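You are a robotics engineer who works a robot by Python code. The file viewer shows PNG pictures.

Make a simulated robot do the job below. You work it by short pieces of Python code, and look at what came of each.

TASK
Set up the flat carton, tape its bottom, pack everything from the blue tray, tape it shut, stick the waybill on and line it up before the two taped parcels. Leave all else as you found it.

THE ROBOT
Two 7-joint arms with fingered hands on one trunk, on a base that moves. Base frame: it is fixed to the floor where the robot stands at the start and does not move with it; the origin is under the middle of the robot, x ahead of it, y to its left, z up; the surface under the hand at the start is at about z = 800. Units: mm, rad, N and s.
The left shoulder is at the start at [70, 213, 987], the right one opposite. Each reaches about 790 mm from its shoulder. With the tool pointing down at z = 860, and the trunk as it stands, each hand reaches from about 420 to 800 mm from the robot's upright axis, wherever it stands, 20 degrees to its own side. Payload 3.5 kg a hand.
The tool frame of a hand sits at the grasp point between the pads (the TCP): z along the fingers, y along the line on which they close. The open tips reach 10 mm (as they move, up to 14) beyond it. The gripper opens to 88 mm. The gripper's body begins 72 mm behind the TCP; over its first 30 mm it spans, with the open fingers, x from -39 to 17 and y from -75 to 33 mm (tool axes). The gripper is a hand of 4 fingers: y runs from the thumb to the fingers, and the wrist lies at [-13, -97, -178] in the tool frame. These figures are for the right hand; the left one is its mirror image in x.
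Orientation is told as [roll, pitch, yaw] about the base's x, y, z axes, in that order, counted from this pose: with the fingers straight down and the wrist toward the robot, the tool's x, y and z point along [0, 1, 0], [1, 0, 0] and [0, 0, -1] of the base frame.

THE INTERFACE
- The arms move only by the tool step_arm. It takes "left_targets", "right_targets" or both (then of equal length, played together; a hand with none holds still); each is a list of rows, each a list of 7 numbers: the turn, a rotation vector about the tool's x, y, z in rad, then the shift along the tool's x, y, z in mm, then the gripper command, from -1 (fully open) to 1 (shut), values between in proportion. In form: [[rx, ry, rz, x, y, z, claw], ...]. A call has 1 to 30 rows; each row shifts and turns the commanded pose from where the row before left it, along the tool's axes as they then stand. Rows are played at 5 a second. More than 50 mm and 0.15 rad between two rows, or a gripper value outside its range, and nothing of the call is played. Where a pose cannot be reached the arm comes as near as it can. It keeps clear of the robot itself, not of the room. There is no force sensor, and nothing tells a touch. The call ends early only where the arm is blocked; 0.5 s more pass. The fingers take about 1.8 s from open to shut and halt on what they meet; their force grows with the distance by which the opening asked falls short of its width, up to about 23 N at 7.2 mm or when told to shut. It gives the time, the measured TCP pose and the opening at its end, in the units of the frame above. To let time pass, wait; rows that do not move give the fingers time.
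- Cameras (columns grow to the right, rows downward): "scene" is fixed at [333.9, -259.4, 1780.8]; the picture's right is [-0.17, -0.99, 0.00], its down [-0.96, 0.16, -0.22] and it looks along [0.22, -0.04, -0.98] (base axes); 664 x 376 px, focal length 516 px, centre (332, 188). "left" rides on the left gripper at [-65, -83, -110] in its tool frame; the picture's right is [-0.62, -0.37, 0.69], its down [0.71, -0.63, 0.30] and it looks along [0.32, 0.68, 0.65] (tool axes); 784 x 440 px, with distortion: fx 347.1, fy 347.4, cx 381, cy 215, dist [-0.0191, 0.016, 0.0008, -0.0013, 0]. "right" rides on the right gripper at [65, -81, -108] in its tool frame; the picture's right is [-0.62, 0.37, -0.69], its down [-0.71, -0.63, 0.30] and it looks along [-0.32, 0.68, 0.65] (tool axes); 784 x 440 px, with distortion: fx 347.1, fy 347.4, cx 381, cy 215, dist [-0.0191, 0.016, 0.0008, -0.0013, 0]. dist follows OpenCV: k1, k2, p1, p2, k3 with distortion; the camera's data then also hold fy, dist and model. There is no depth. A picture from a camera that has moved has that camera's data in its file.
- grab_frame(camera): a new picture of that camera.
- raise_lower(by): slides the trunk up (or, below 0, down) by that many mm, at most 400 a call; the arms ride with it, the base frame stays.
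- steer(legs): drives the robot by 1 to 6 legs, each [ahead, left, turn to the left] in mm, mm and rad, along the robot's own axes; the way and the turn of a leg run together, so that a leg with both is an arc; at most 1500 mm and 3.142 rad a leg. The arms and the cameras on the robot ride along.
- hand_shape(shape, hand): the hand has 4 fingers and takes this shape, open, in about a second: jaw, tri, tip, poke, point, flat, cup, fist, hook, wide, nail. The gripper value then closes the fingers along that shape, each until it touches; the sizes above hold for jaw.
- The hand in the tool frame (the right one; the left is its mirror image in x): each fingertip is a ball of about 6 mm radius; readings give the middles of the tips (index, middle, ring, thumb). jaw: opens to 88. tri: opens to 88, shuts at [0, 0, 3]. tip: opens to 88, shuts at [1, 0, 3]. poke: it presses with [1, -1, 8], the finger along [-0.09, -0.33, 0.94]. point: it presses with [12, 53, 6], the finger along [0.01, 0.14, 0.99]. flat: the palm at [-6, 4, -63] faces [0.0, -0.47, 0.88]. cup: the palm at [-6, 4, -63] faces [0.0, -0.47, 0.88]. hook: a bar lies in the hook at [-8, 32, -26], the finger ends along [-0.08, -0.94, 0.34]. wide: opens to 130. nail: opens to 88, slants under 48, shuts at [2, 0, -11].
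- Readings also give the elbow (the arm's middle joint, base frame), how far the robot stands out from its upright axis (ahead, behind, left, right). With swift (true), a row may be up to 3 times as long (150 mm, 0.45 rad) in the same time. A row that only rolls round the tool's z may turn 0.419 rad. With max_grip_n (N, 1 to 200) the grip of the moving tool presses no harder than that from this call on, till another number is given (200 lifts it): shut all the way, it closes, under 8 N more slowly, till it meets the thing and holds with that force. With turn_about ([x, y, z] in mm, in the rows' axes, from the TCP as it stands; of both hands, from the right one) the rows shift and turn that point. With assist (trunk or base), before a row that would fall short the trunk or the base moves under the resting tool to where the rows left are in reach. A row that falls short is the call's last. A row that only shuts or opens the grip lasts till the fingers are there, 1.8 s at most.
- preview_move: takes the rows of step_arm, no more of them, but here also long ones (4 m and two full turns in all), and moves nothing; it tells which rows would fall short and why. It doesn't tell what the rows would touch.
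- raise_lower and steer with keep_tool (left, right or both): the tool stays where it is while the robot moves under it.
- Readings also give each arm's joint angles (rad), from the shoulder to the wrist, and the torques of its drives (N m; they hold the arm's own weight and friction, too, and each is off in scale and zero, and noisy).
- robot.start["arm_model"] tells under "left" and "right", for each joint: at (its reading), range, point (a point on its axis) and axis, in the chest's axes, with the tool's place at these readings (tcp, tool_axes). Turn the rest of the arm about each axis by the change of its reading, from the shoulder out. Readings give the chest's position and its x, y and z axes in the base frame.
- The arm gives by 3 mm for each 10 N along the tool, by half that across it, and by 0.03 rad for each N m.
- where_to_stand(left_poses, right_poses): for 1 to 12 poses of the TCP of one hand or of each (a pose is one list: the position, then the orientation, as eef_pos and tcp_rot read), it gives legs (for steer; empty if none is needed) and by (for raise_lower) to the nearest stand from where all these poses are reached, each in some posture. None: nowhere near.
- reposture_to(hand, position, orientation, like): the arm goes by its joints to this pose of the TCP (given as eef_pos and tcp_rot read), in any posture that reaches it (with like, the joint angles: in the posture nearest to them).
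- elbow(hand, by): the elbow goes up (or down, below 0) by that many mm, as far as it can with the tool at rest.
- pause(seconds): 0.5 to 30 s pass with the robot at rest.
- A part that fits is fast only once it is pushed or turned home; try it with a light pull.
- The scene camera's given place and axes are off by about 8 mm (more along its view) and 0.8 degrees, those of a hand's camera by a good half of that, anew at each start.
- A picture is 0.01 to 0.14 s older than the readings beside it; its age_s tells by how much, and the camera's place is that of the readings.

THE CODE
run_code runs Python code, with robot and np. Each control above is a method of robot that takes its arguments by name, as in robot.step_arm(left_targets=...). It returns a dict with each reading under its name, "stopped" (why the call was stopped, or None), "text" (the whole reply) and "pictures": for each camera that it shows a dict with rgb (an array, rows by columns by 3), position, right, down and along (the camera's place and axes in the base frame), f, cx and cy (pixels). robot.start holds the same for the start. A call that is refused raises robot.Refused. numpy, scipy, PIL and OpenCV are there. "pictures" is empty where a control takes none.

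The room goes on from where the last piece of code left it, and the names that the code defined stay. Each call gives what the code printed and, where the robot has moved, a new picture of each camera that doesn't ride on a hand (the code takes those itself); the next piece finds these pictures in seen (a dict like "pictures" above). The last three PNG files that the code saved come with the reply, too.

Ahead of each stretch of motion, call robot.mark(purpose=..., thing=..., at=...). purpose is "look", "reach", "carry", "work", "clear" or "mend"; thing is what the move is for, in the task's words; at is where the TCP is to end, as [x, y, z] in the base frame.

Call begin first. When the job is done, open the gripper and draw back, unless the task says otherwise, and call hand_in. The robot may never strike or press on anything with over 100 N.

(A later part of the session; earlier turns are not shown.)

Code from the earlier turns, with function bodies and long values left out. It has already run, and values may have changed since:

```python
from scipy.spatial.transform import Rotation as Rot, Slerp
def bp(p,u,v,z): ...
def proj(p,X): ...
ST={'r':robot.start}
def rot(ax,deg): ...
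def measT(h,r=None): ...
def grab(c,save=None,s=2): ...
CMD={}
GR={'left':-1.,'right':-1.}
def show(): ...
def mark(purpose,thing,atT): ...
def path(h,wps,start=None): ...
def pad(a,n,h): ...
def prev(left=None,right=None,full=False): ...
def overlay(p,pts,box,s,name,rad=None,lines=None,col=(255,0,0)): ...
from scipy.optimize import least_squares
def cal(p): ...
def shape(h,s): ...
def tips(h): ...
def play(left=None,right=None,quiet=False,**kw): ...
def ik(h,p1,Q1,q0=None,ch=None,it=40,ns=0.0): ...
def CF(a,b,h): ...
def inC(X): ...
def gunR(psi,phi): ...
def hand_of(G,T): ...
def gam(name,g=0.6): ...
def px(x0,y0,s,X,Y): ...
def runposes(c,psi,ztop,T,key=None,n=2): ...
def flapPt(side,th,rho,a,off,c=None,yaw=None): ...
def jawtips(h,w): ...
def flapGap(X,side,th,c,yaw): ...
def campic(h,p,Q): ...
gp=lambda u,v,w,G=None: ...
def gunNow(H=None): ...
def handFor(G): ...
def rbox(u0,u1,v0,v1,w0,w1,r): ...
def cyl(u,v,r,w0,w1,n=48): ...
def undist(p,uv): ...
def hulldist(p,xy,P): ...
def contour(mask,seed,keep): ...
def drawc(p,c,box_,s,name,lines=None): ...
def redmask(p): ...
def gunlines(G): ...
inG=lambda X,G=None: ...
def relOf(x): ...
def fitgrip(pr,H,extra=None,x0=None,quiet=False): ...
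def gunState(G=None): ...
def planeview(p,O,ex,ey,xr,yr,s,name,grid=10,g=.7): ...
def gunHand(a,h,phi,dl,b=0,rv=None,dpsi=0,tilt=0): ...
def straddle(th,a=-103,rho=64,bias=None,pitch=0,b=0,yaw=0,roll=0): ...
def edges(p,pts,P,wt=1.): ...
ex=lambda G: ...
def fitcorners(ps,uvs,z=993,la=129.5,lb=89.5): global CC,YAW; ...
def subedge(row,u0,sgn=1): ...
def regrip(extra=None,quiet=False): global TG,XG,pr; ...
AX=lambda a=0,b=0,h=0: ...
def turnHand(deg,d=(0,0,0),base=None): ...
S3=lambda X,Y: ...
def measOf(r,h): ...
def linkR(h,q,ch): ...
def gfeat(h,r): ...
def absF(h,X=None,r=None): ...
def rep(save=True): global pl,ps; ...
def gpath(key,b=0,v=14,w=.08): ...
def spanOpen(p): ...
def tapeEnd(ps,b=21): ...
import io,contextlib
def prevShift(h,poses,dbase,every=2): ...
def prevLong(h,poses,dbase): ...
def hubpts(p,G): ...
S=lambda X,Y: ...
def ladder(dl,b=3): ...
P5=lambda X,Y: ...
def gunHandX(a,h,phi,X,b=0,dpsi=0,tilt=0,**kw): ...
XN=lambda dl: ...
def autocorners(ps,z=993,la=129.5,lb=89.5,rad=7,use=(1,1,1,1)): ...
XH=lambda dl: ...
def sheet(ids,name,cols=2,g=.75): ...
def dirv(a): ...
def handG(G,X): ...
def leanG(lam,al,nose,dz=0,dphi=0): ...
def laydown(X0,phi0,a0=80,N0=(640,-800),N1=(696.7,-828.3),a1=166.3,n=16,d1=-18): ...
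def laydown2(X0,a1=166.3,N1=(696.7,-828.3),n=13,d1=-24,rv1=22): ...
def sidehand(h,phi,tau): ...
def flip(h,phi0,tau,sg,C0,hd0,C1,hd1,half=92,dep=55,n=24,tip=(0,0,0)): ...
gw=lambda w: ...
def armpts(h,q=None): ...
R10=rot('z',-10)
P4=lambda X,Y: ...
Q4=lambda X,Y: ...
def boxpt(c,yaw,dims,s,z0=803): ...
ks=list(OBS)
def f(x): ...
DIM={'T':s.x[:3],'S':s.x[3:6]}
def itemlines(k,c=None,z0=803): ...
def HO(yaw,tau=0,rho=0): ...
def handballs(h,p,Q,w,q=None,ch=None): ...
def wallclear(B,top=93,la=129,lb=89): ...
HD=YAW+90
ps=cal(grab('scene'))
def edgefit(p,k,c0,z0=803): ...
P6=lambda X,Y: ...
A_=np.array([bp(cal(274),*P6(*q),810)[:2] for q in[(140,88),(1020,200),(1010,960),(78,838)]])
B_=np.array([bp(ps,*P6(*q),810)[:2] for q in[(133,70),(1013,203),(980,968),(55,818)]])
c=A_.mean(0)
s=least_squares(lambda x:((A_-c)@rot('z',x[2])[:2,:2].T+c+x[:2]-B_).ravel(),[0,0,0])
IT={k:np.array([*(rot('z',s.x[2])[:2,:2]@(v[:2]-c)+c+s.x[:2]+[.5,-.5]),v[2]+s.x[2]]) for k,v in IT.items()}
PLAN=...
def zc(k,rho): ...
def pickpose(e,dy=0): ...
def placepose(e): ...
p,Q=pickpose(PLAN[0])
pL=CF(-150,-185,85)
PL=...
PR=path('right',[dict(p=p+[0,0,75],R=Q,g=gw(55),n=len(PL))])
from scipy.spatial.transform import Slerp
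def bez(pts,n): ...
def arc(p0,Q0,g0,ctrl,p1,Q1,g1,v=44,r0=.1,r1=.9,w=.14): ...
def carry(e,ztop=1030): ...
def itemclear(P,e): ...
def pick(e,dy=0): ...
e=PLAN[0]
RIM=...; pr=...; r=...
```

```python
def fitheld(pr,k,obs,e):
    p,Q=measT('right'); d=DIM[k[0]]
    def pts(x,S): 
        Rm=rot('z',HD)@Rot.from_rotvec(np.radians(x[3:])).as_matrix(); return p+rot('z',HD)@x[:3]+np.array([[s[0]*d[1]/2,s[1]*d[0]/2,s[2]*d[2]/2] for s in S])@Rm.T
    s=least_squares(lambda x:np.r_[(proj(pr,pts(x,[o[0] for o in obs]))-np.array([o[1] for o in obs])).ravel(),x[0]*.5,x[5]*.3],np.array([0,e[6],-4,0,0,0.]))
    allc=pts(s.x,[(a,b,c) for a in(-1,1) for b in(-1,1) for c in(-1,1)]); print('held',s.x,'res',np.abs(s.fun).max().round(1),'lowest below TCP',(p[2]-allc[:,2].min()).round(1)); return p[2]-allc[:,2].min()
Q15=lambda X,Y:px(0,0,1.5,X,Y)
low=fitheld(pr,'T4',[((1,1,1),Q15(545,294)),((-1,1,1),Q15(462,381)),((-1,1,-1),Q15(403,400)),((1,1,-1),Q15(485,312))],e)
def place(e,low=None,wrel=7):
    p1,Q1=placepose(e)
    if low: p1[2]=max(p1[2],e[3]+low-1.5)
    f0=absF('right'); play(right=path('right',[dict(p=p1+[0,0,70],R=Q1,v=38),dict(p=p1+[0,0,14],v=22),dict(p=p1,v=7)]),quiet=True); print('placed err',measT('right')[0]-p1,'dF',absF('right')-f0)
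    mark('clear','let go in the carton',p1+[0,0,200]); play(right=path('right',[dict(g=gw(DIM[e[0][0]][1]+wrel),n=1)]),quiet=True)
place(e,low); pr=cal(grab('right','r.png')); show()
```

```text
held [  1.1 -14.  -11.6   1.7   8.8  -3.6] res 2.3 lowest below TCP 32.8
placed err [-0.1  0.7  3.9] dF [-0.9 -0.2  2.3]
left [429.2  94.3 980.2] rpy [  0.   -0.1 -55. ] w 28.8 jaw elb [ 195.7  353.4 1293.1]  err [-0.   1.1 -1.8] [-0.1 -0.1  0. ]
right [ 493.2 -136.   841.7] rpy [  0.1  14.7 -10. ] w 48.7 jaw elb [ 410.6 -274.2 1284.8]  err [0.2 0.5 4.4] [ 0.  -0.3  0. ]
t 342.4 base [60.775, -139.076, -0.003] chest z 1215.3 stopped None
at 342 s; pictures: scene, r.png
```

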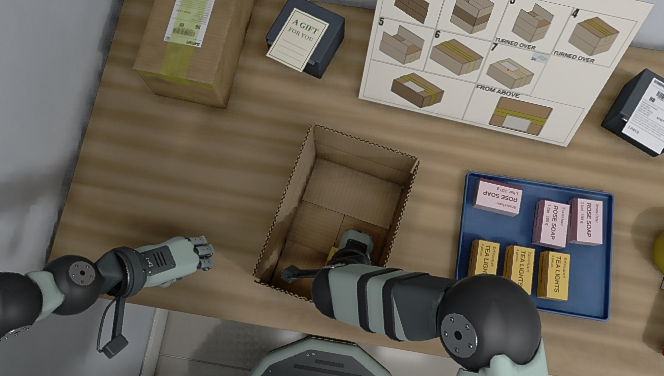

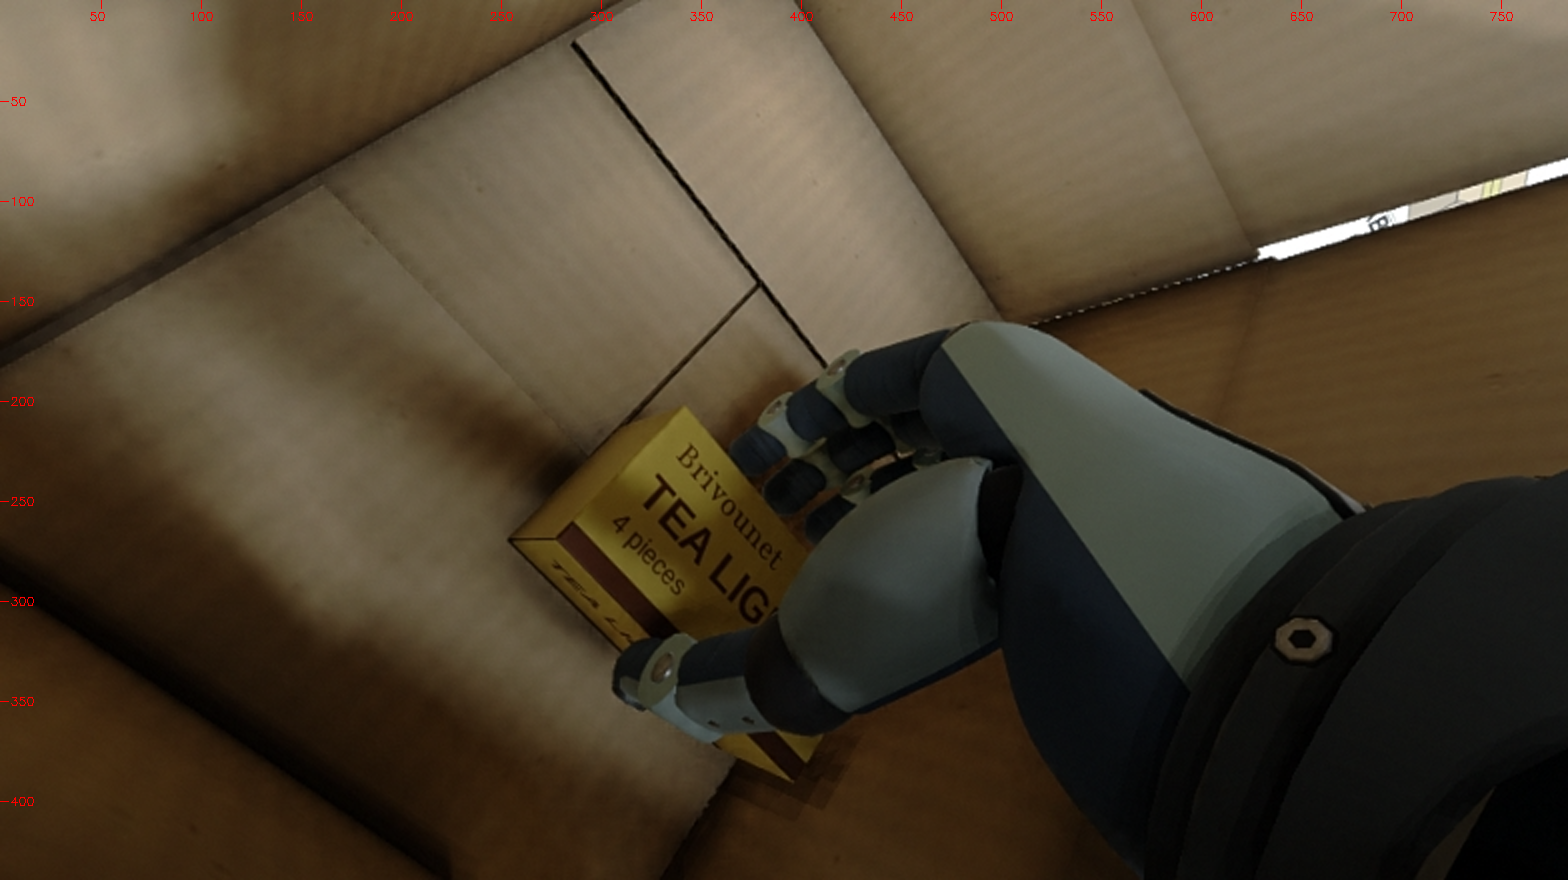

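```python
def goto_pick(e,dy=0,wo=13):
    p,Q=CMD['right']; p1,Q1=pickpose(e,dy); up=path('right',[dict(d=(0,0,20),v=20),dict(p=[p[0],p[1],1010],v=45)])
    P=up+arc(up[-1][0],Q,GR['right'],[[p[0],p[1]-30,1065],[p1[0],p1[1],1060]],p1+[0,0,60],Q1,gw(DIM[e[0][0]][1]+wo),r0=.08,r1=.95)
    c=min(wallclear(handballs('right',a,b,55)) for a,b,_ in P[len(up):])
    with contextlib.redirect_stdout(io.StringIO()): r=prev(right=P)
    ok='every row is in reach' in r['text'] and c[0]>4; print('to pick',len(P),c,ok if ok else r['text'][:200])
    if ok: mark('reach',{'T':'tea lights','S':'soap'}[e[0][0]]+' in the tray',p1); play(right=P,quiet=True)
    return ok
def deliver(e):
    P=carry(e); c=itemclear(P,e)
    with contextlib.redirect_stdout(io.StringIO()): r=prev(right=P+path('right',[dict(p=placepose(e)[0],v=48)],start=P[-1]))
    ok='every row is in reach' in r['text'] and c[0]>4; print('carry',len(P),c,ok if ok else r['text'][:200])
    if not ok: return False
    p1,Q1=placepose(e); p1=p1-[0,0,1.5]; mark('carry',{'T':'tea lights','S':'soap'}[e[0][0]]+' into the carton',p1)
    P=P+path('right',[dict(p=p1+[0,0,70],v=38),dict(p=p1+[0,0,14],v=22),dict(p=p1,v=7)],start=P[-1]); play(right=P,quiet=True)
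    print('placed err',measT('right')[0]-p1,'F',absF('right'),'w',ST['r']['right_grip_width'])
    mark('clear','let go in the carton',p1+[0,0,190]); play(right=path('right',[dict(g=gw(DIM[e[0][0]][1]+6),n=1)]),quiet=True); return True
e=PLAN[1]
if goto_pick(e) and pick(e) and deliver(e): pr=cal(grab('right','r.png',1.5))
```

```text
to pick 17 (22.2, 'right', 9) True
T3 at [0.2 1.6 4. ] w 34.5 [[5.1, 23.2, 4.2], [-10.1, 23.8, 3.1], [-22.8, 23.0, -0.3], [0.4, -26.5, 2.7]]
carry 14 (16.1, 'right', 18) True
placed err [-1.3  0.5  4.2] F [ 1.8 -0.  -5.8] w 34.7
at 357 s; pictures: scene, r.png
```

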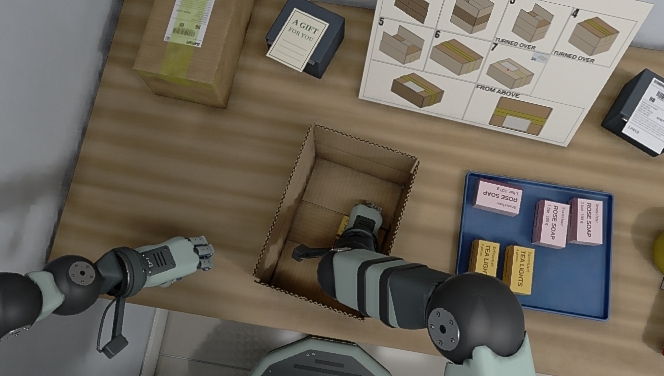

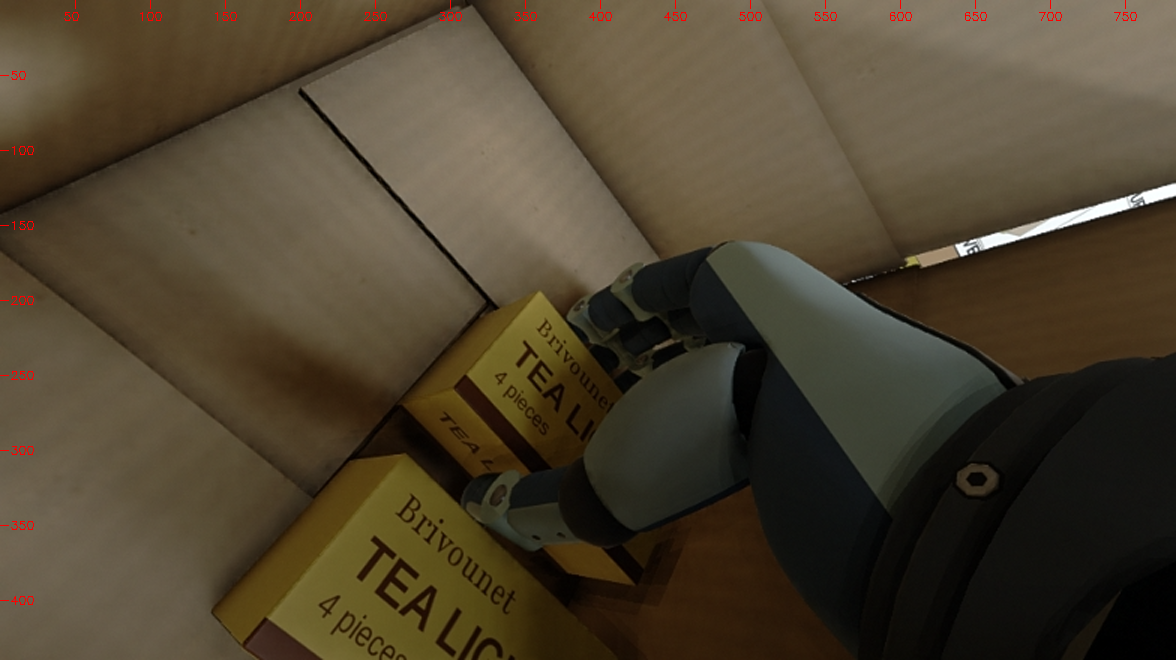

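```python
e=PLAN[2]
if goto_pick(e) and pick(e) and deliver(e): pr=cal(grab('right','r.png',1.5)); ps=cal(grab('scene')); overlay(ps,None,(230,100,630,340),3,'s.png',lines=RIM[:1]+sum([itemlines(k) for k in('S1','S2','S3','T1')],[]))
```

```text
to pick 17 (27.9, 'right', 9) True
T2 at [ 1.  -0.8  1.9] w 36.3 [[5.1, 22.1, 2.7], [-9.3, 23.2, 2.6], [-22.8, 23.6, -0.5], [-0.7, -27.7, 3.5]]
carry 14 (16.0, 'right', 18) True
placed err [0.3 1.5 3.7] F [-0.2 -1.1  1.6] w 32.8
at 369 s; pictures: scene, r.png, s.png
```

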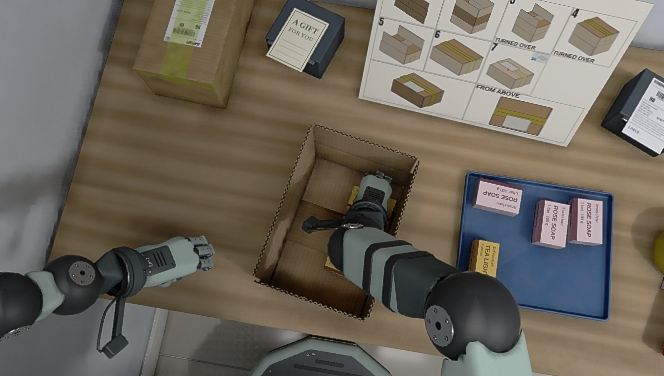

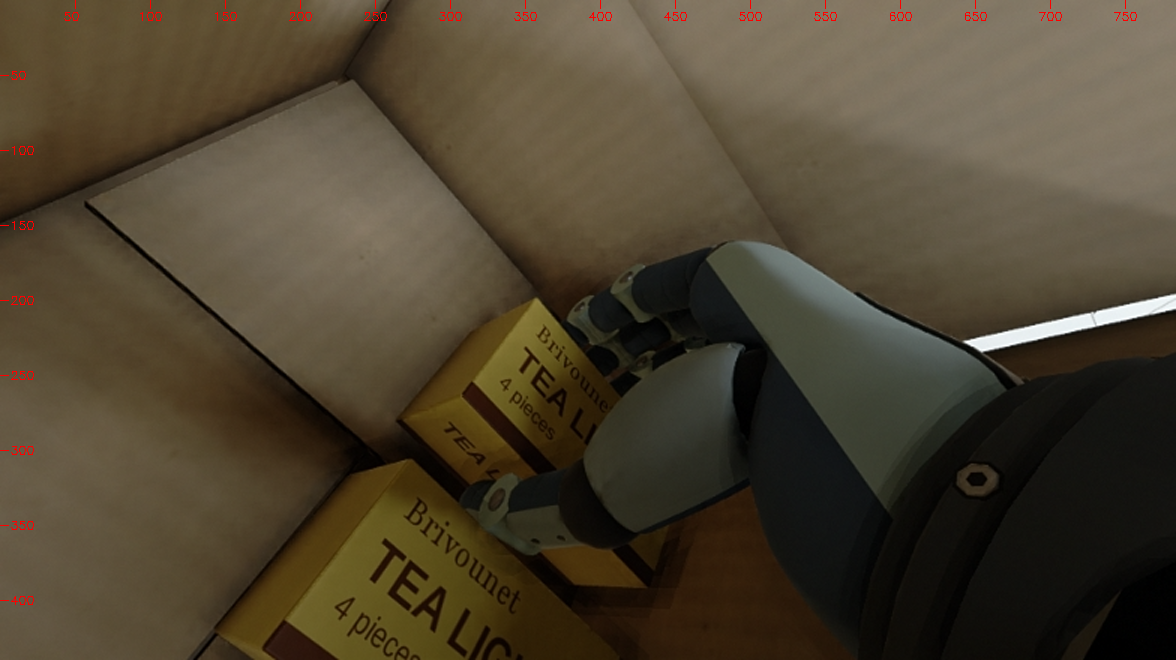

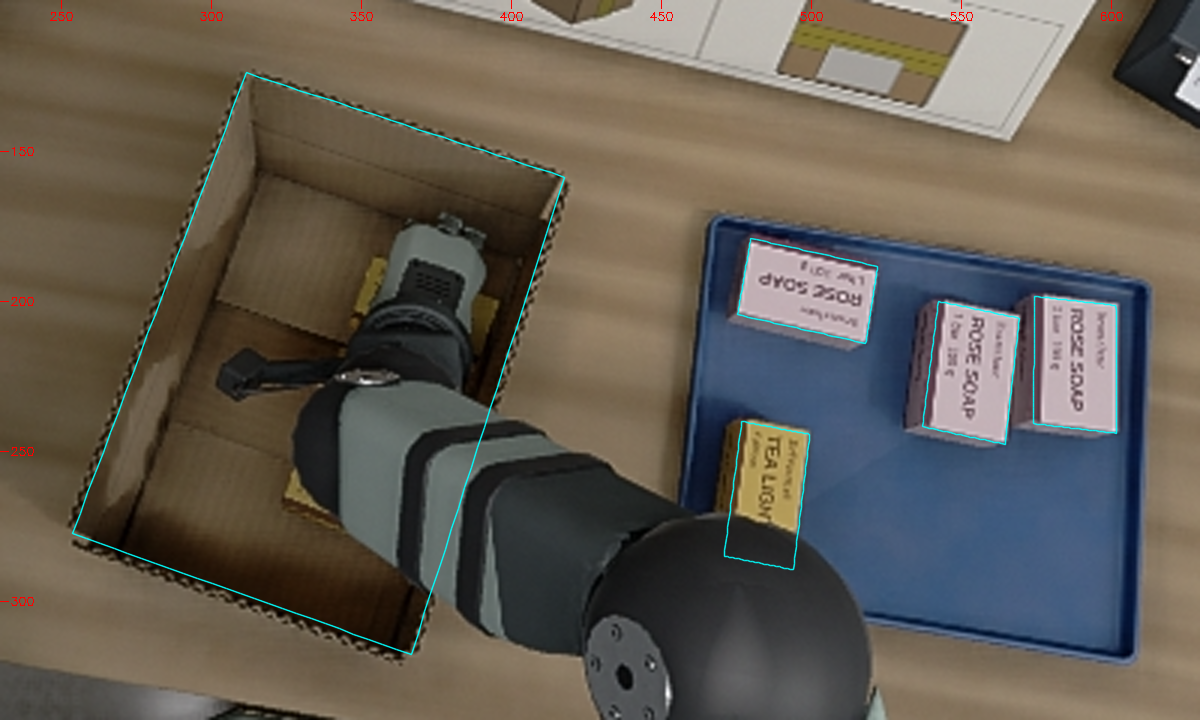

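```python
P3=lambda X,Y:px(230,100,3,X,Y)
c=IT['S1']; rimp=bp(ps,*P3(810,232),810); print('gap to rim',(rimp[:2]-c[:2])@dirv(c[2]-90)[:2]-25)
e=PLAN[3]
if goto_pick(e,dy=-3,wo=11) and pick(e,dy=-3):
    pr=cal(grab('right','r0.png',1.5))
    if deliver(e): pr=cal(grab('right','r.png',1.5)); ps=cal(grab('scene')); overlay(ps,None,(230,100,630,340),3,'s.png',lines=RIM[:1]+sum([itemlines(k) for k in('S2','S3','T1')],[]))
```

```text
gap to rim 19.672470352984654
to pick 14 (33.0, 'right', 9) True
S1 at [-0.3  1.3 -0. ] w 53.9 [[4.5, 27.0, 4.3], [-8.3, 29.5, 4.0], [-24.1, 26.2, -0.6], [0.0, -37.3, 2.6]]
carry 13 (22.7, 'left', 20) True
placed err [-0.1  1.7  6.3] F [ 2.  -1.2 -9. ] w 45.7
at 383 s; pictures: scene, r0.png, r.png, s.png
```

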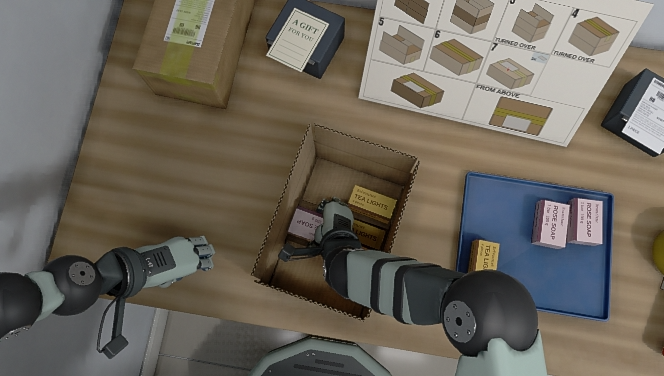

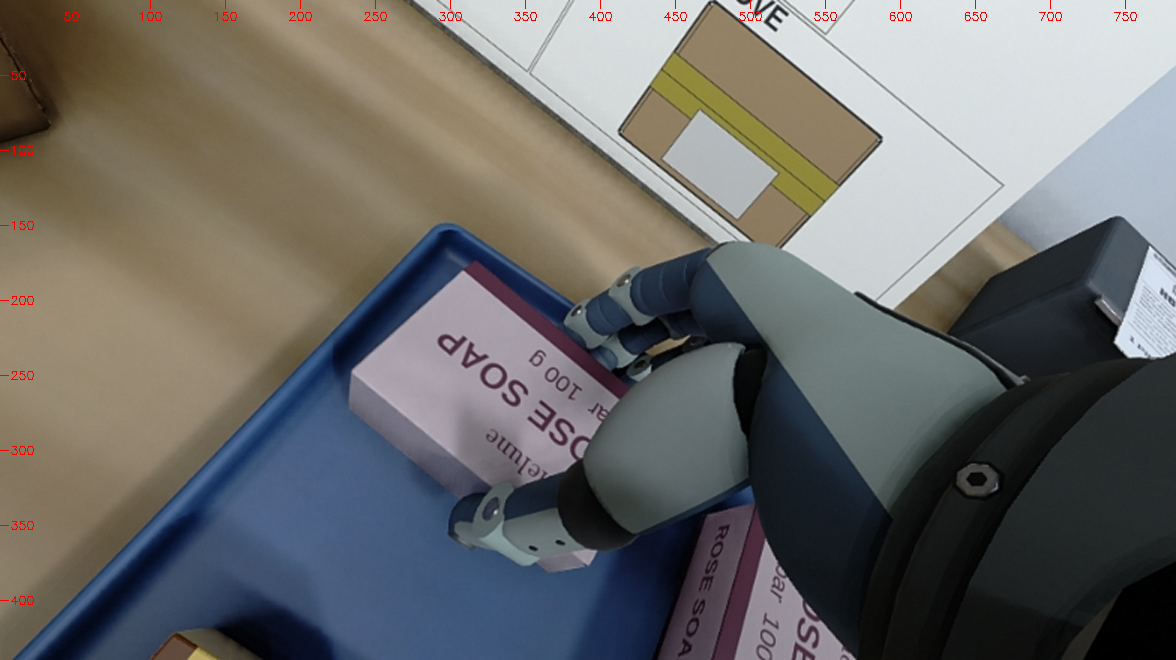

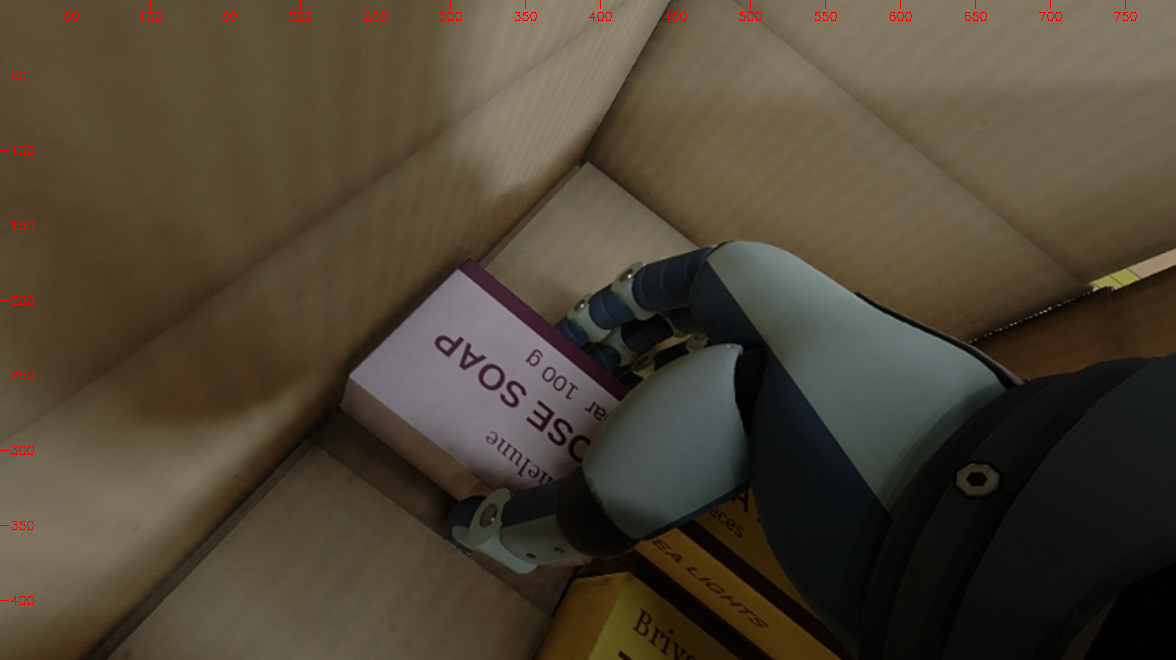

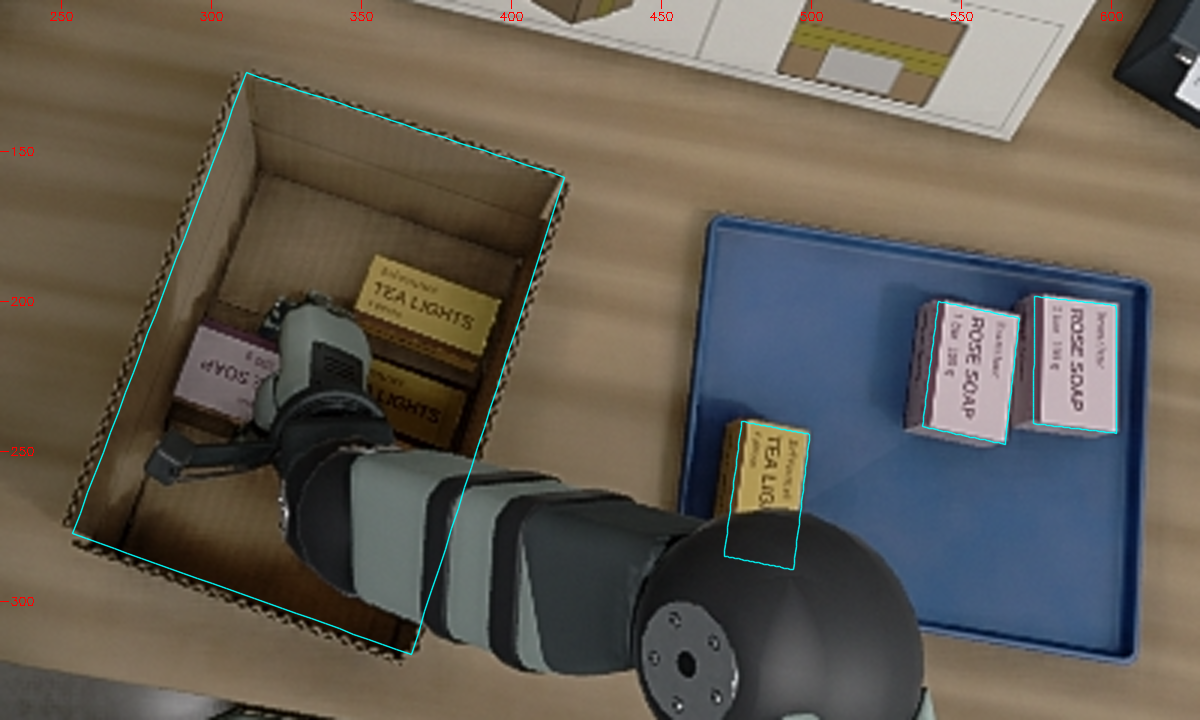

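```python
e=PLAN[4]=('S3',67,-44,806,0,24,8)
if goto_pick(e,dy=4,wo=11):
    pr=cal(grab('right')); overlay(pr,None,(0,0,784,440),1.5,'r0.png',lines=sum([itemlines(k) for k in('S2','S3','T1')],[])); print(measT('right')[0]-CMD['right'][0])
```

```text
to pick 19 (29.7, 'right', 9) True
[0.3 0.5 4.3]
at 387 s; pictures: scene, r0.png
```

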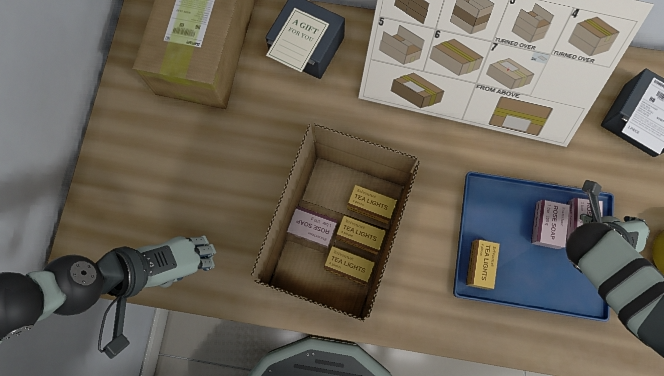

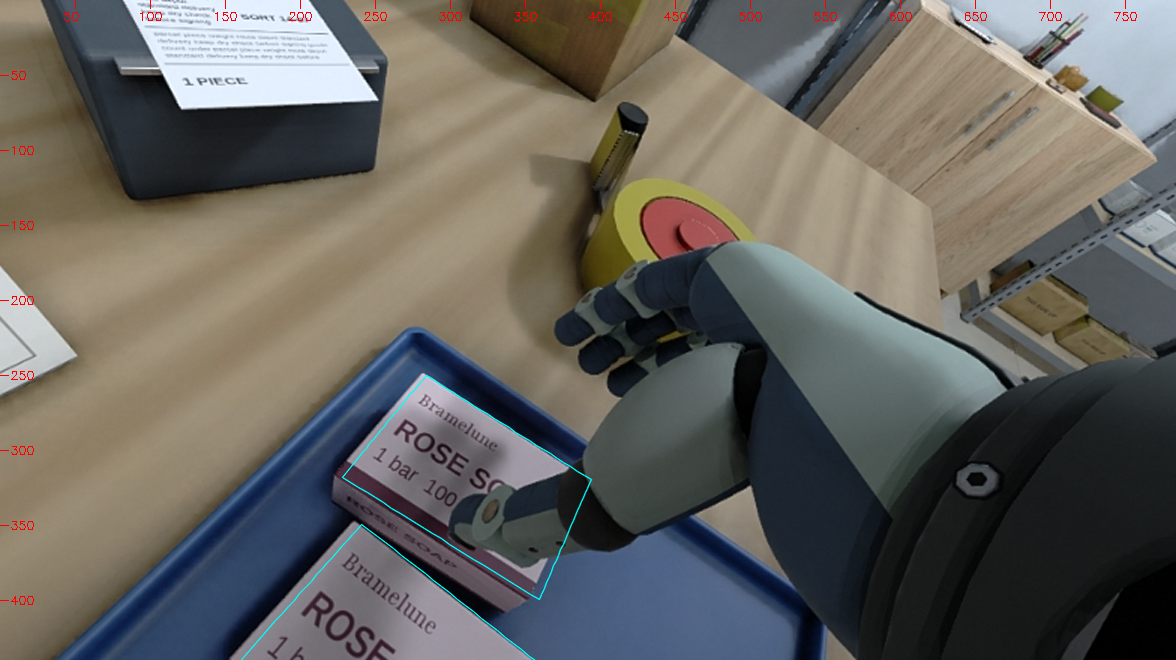

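```python
WB1=pr['id']
if pick(e,dy=4) and deliver(e): pr=cal(grab('right','r.png',1.5)); ps=cal(grab('scene')); overlay(ps,None,(230,100,630,340),3,'s.png',lines=RIM[:1]+sum([itemlines(k) for k in('S2','T1')],[]))
```

```text
S3 at [-2.2 -0.1  2.9] w 49.3 [[5.3, 21.7, 3.6], [-8.4, 23.7, 3.7], [-24.0, 20.5, -0.6], [-0.1, -39.8, 2.5]]
carry 15 (23.4, 'right', 18) True
placed err [1.6 2.6 3.3] F [-1.3 -1.5  1.8] w 47.0
at 396 s; pictures: scene, r.png, s.png
```

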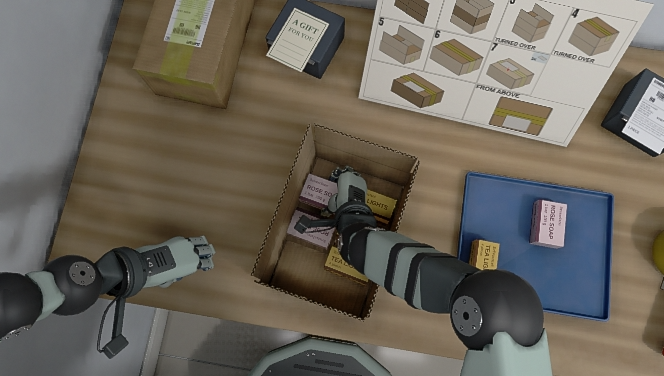

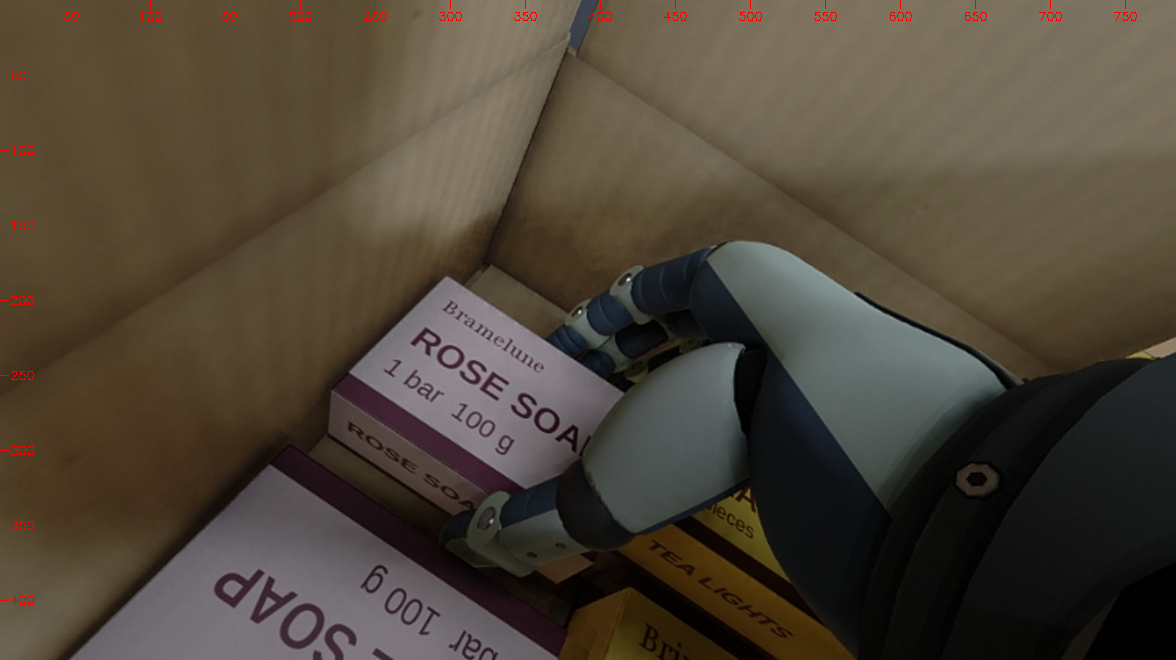

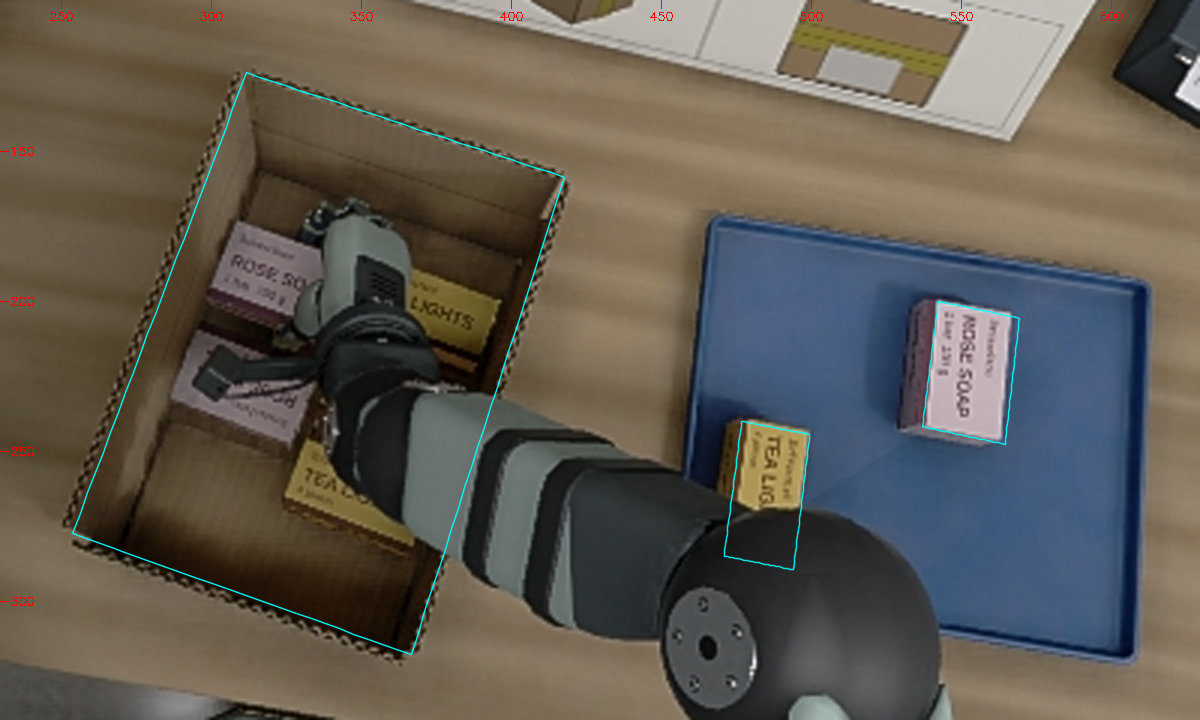

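```python
IT['S2']=IT['S2']+[0,4.5,0]
PLAN[5]=('T1',3,40,838.5,6,0,-12); PLAN[6]=('S2',69,40,841.5,0,0,-12)
for e in PLAN[5:]:
    if not(goto_pick(e) and pick(e) and deliver(e)): break
pr=cal(grab('right','r.png',1.5))
```

```text
to pick 18 (32.3, 'far', 9) True
T1 at [ 0.4 -0.6  1.3] w 36.9 [[5.6, 23.3, 2.9], [-10.0, 23.9, 2.4], [-23.9, 22.0, 1.1], [1.0, -26.9, 3.7]]
carry 14 (17.4, 'right', 18) True
placed err [0.1 1.  2.4] F [ 0.3 -1.2 -2.1] w 34.6
to pick 16 (28.0, 'right', 9) True
S2 at [-0.6  0.4  3.3] w 47.6 [[5.3, 26.8, 2.8], [-9.5, 28.3, 2.2], [-22.4, 28.8, 0.4], [-0.2, -33.1, 2.2]]
carry 14 (17.4, 'right', 18) True
placed err [-1.   1.6  3.3] F [ 0.  -0.4 -2.3] w 45.9
at 421 s; pictures: scene, r.png
```

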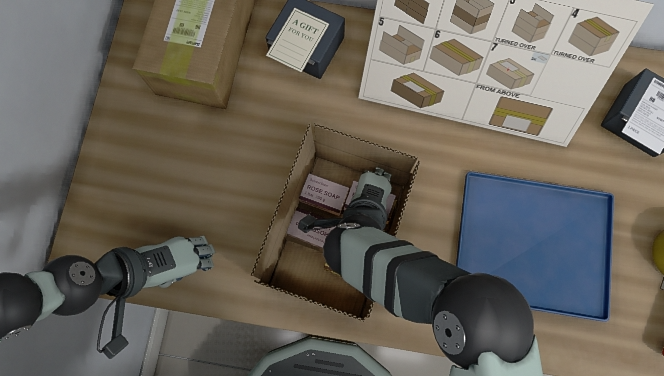

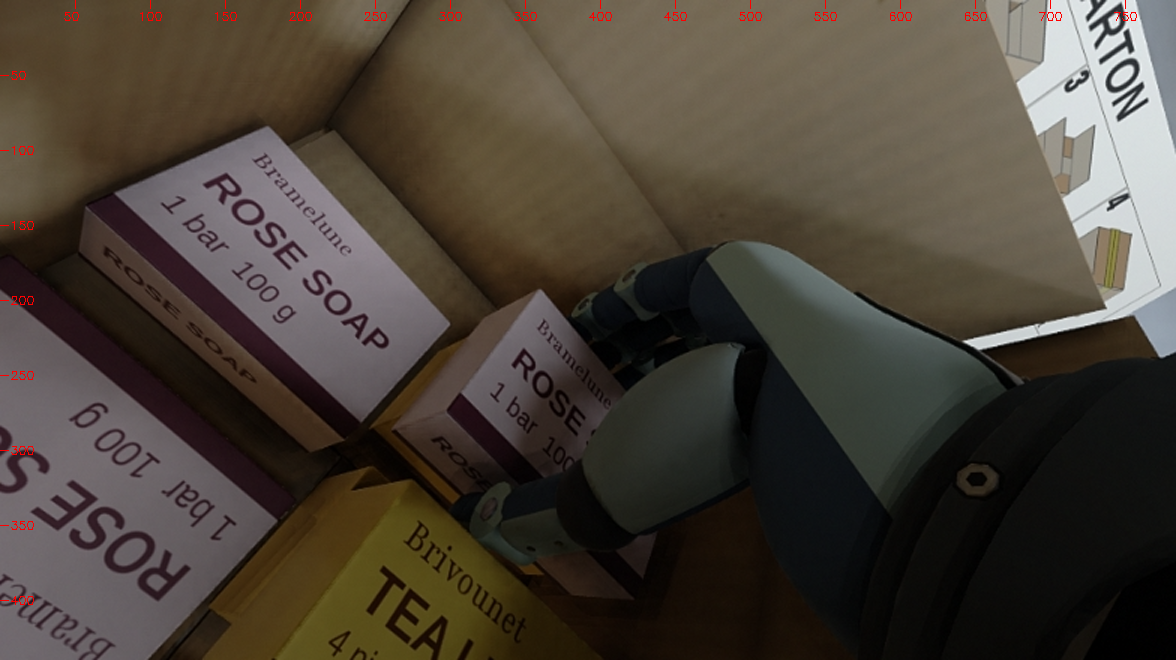

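```python
pl=cal(grab('left')); ps=cal(grab('scene'))
L=[[CF(132,-92,h),CF(-132,-92,h),CF(-132,92,h)] for h in(-97,0,91)]
overlay(pl,None,(200,0,600,260),3.6,'l.png',lines=L); gam('l.png',.65)
print(np.round(ST['r']['right_joint angles'],2),np.round(ST['r']['left_joint angles'],2))
import linecache
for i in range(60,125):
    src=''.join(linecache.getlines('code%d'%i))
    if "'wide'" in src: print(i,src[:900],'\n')
```

```text
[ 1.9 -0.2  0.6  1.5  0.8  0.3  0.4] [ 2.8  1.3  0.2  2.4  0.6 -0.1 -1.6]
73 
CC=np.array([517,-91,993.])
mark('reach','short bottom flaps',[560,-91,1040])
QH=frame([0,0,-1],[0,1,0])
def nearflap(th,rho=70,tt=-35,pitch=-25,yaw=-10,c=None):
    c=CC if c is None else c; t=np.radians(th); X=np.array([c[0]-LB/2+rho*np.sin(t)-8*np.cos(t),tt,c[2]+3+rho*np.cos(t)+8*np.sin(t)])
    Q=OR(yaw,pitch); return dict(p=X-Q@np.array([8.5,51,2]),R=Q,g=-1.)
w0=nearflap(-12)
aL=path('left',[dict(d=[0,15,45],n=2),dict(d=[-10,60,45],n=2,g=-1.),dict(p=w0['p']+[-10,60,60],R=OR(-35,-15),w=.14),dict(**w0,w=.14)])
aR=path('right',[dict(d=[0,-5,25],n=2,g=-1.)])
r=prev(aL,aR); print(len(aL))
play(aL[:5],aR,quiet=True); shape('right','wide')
at 421 s; pictures: l.png
```

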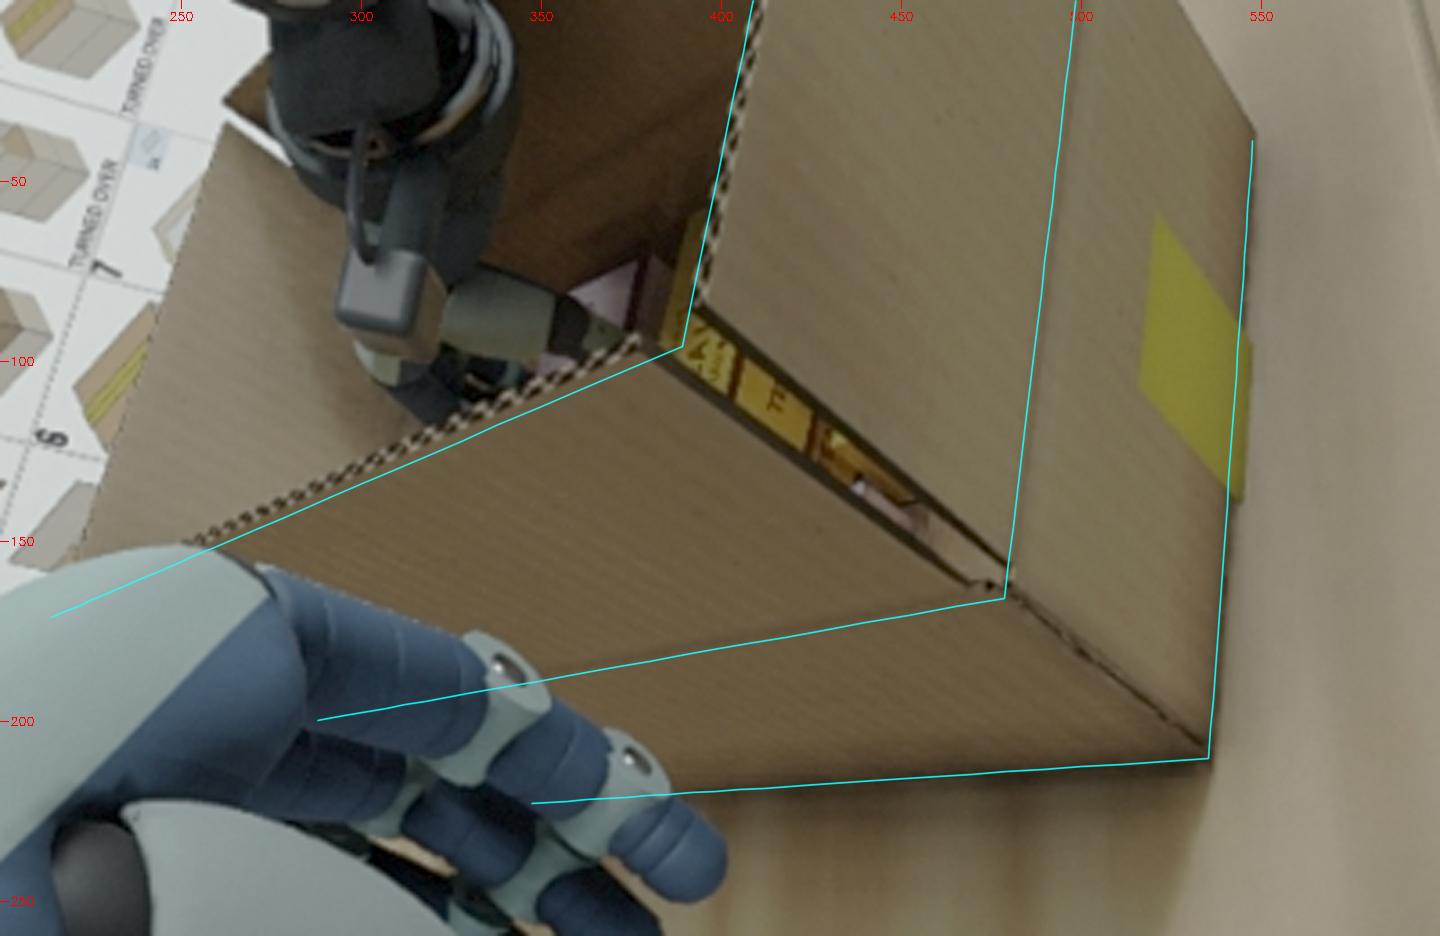

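```python
def longQ(s,psi): return HO(HD+90*s,psi)
def pinchL(s,th,psi,a,rho=69,bias=0,b0=90.5,**kw):
    t=np.radians(th); Q=longQ(s,psi); return dict(p=CF(a,s*(b0-rho*np.sin(t)),1+rho*np.cos(t)-bias)-Q@np.array([0,0,2.5]),R=Q,**kw)
def thumbL(s,th,psi,w,a,rho=60,bias=4,**kw):
    t=np.radians(th); X=CF(a,s*(90.5-rho*np.sin(t)+8*np.cos(t)),1+rho*np.cos(t)+8*np.sin(t)-bias); Q=longQ(s,psi)
    return dict(p=X-Q@np.array([0,-(w/2+5),3]),R=Q,g=gw(w),**kw)
def shortW(s,th,tau=0,rho=66,b=30,**kw):
    """s=+1: fingers on the far flap; s=-1: thumb on the near flap"""
    t=np.radians(th); X=CF(s*(130.5-rho*np.sin(t)+8*np.cos(t)),b,-2+rho*np.cos(t)+8*np.sin(t)); Q=HO(HD,tau)
    return dict(p=X-Q@np.array([0,s*69.5,-11]),R=Q,g=-1.,**kw)
AL=45
k=pinchL(-1,0,0,AL,b0=92.5)
PL=path('left',[dict(p=CF(-60,-160,135),R=HO(-80),v=40),dict(p=k['p']+[0,0,45],R=k['R'],g=gw(28),v=35),dict(p=k['p'],v=18)])
PR=path('right',[dict(d=(0,0,20),v=20),dict(p=CF(72,30,125),v=35)])
r=prev(PL,PR)
chk=[pinchL(-1,45,18,AL),thumbL(-1,68,2,38,AL),thumbL(-1,93,-28,2,AL,rho=55)]
print(prevLong('left',[PL[-1]]+[(c['p'],c['R'],0) for c in chk],(0,0,0)))
chk=[shortW(1,-12),shortW(1,100),shortW(-1,-12),shortW(-1,45,-18),shortW(-1,100,-36,76),shortW(-1,92,0,66),pinchL(1,0,0,-45),pinchL(1,45,25,-45),thumbL(1,93,-18,38,-45)]
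print(prevLong('right',[PR[-1]]+[(c['p'],c['R'],0) for c in chk],(0,0,0)))
```

```text
every row is in reach
left fingertips at the last pose, as now bent (base frame): [[547.0, -242.0, 966.0], [560.0, -249.0, 966.0], [572.0, -256.0, 969.0], [573.0, -207.0, 966.0]]
right fingertips at the last pose, as now bent (base frame): [[556.0, -359.0, 1021.0], [549.0, -371.0, 1022.0], [542.0, -383.0, 1025.0], [493.0, -328.0, 1021.0]]
every row is in reach
right hand would fall short: row 6, 7 (row 6: the arm would meet the robot's body; short by 45.0 mm and 0.314 rad; another posture
at 421 s; pictures: scene
```

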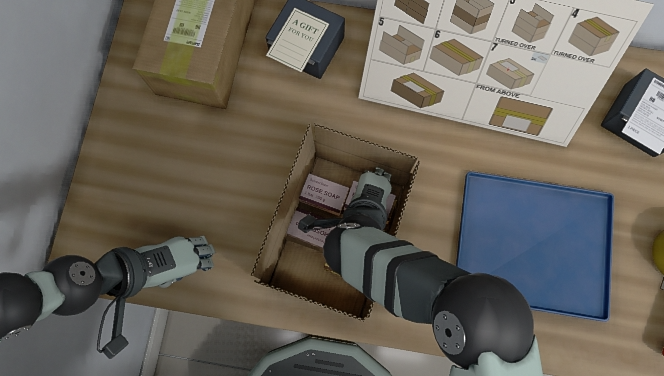

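```python
PR=path('right',[dict(d=(0,0,20),v=20),dict(p=CF(66,30,95),v=40),dict(p=CF(30,30,122),v=35),dict(p=CF(-82,30,122),v=40)])
chk=[shortW(-1,-12),shortW(-1,45),shortW(-1,100),dict(p=CF(-60,30,110),R=HO(HD)),dict(p=CF(80,30,110),R=HO(HD)),shortW(1,-12),shortW(1,45,18),shortW(1,100,36,76),shortW(1,92,0,66),dict(p=CF(0,30,120),R=HO(HD)),pinchL(1,0,0,-45),pinchL(1,45,25,-45),thumbL(1,93,-18,38,-45)]
print(prevLong('right',[PR[-1]]+[(c['p'],c['R'],0) for c in chk],(0,0,0)))
def hh(PL,PR,wl=20,wr=60):
    n=max(len(PL),len(PR)); A=pad(PL,n,'left'); B=pad(PR,n,'right')
    return min(np.linalg.norm(c-d)-r-s for a,b in zip(A,B) for c,r in handballs('left',a[0],a[1],wl) for d,s in handballs('right',b[0],b[1],wr))
PL=path('left',[dict(p=CF(-60,-170,135),R=HO(-80),v=35),dict(p=k['p']+[0,0,45],R=k['R'],g=gw(28),v=35),dict(p=k['p'],v=18)])
print(len(PL),len(PR),hh(PL,PR)); r=prev(PL,PR)
```

```text
every row is in reach
11 9 59.68800745900012
every row is in reach
left fingertips at the last pose, as now bent (base frame): [[547.0, -242.0, 966.0], [559.0, -249.0, 966.0], [572.0, -256.0, 969.0], [573.0, -207.0, 966.0]]
right fingertips at the last pose, as now bent (base frame): [[421.0, -284.0, 1017.0], [415.0, -296.0, 1018.0], [408.0, -309.0, 1021.0], [358.0, -254.0, 1017.0]]
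at 421 s; pictures: scene
```

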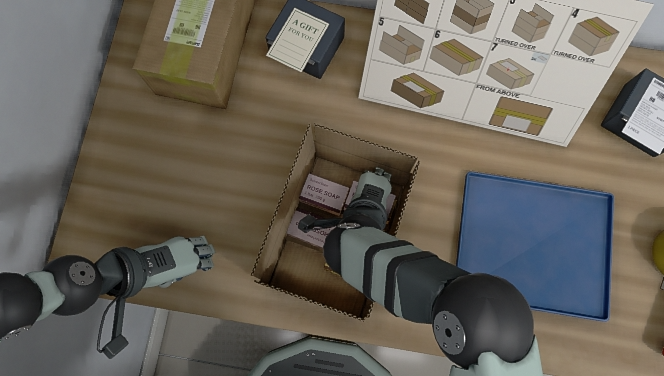

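```python
mark('reach','top flaps of the carton',shortW(-1,-12)['p']); play(PL,PR,quiet=True)
play(left=path('left',[dict(g=1,n=1)]),quiet=True,max_grip_n=23); shape('right','wide'); show(); print(inC(tips('left')).round(1),inC(tips('right')).round(1))
ps=cal(grab('scene')); pl=cal(grab('left','l.png',1.5)); overlay(ps,None,(200,90,480,350),3.5,'s.png',lines=RIM[:1])
```

```text
right wide [[5.4, 68.8, -11.1], [-9.5, 68.7, -9.8], [-22.9, 66.1, -11.0], [0.1, -69.0, -11.4]] 126.6
left [604.7 -29.8 969. ] rpy [   0.    -0.1 -100.3] w 0.1 jaw elb [ 400.7  166.7 1304.7]  err [-0.3  2.3 -0.5] [-0.1  0.  -0.2]
right [ 457.1 -127.9 1020.3] rpy [  0.1  -0.3 -10.1] w 126.6 wide elb [ 325.3 -264.7 1423.6]  err [-1.4  2.5  1.3] [ 0.  -0.3  0. ]
t 426.7 base [60.68, -139.109, -0.003] chest z 1215.6 stopped None
[[ 38.  -89.9  69.2]
 [ 54.7 -89.4  69.4]
 [ 67.  -89.   71.6]
 [ 44.6 -99.7  69.8]] [[ -15.1   22.4  134.7]
 [ -15.2   37.3  133.4]
 [ -17.8   50.7  134.6]
 [-152.9   27.7  134.4]]
at 427 s; pictures: scene, l.png, s.png
```

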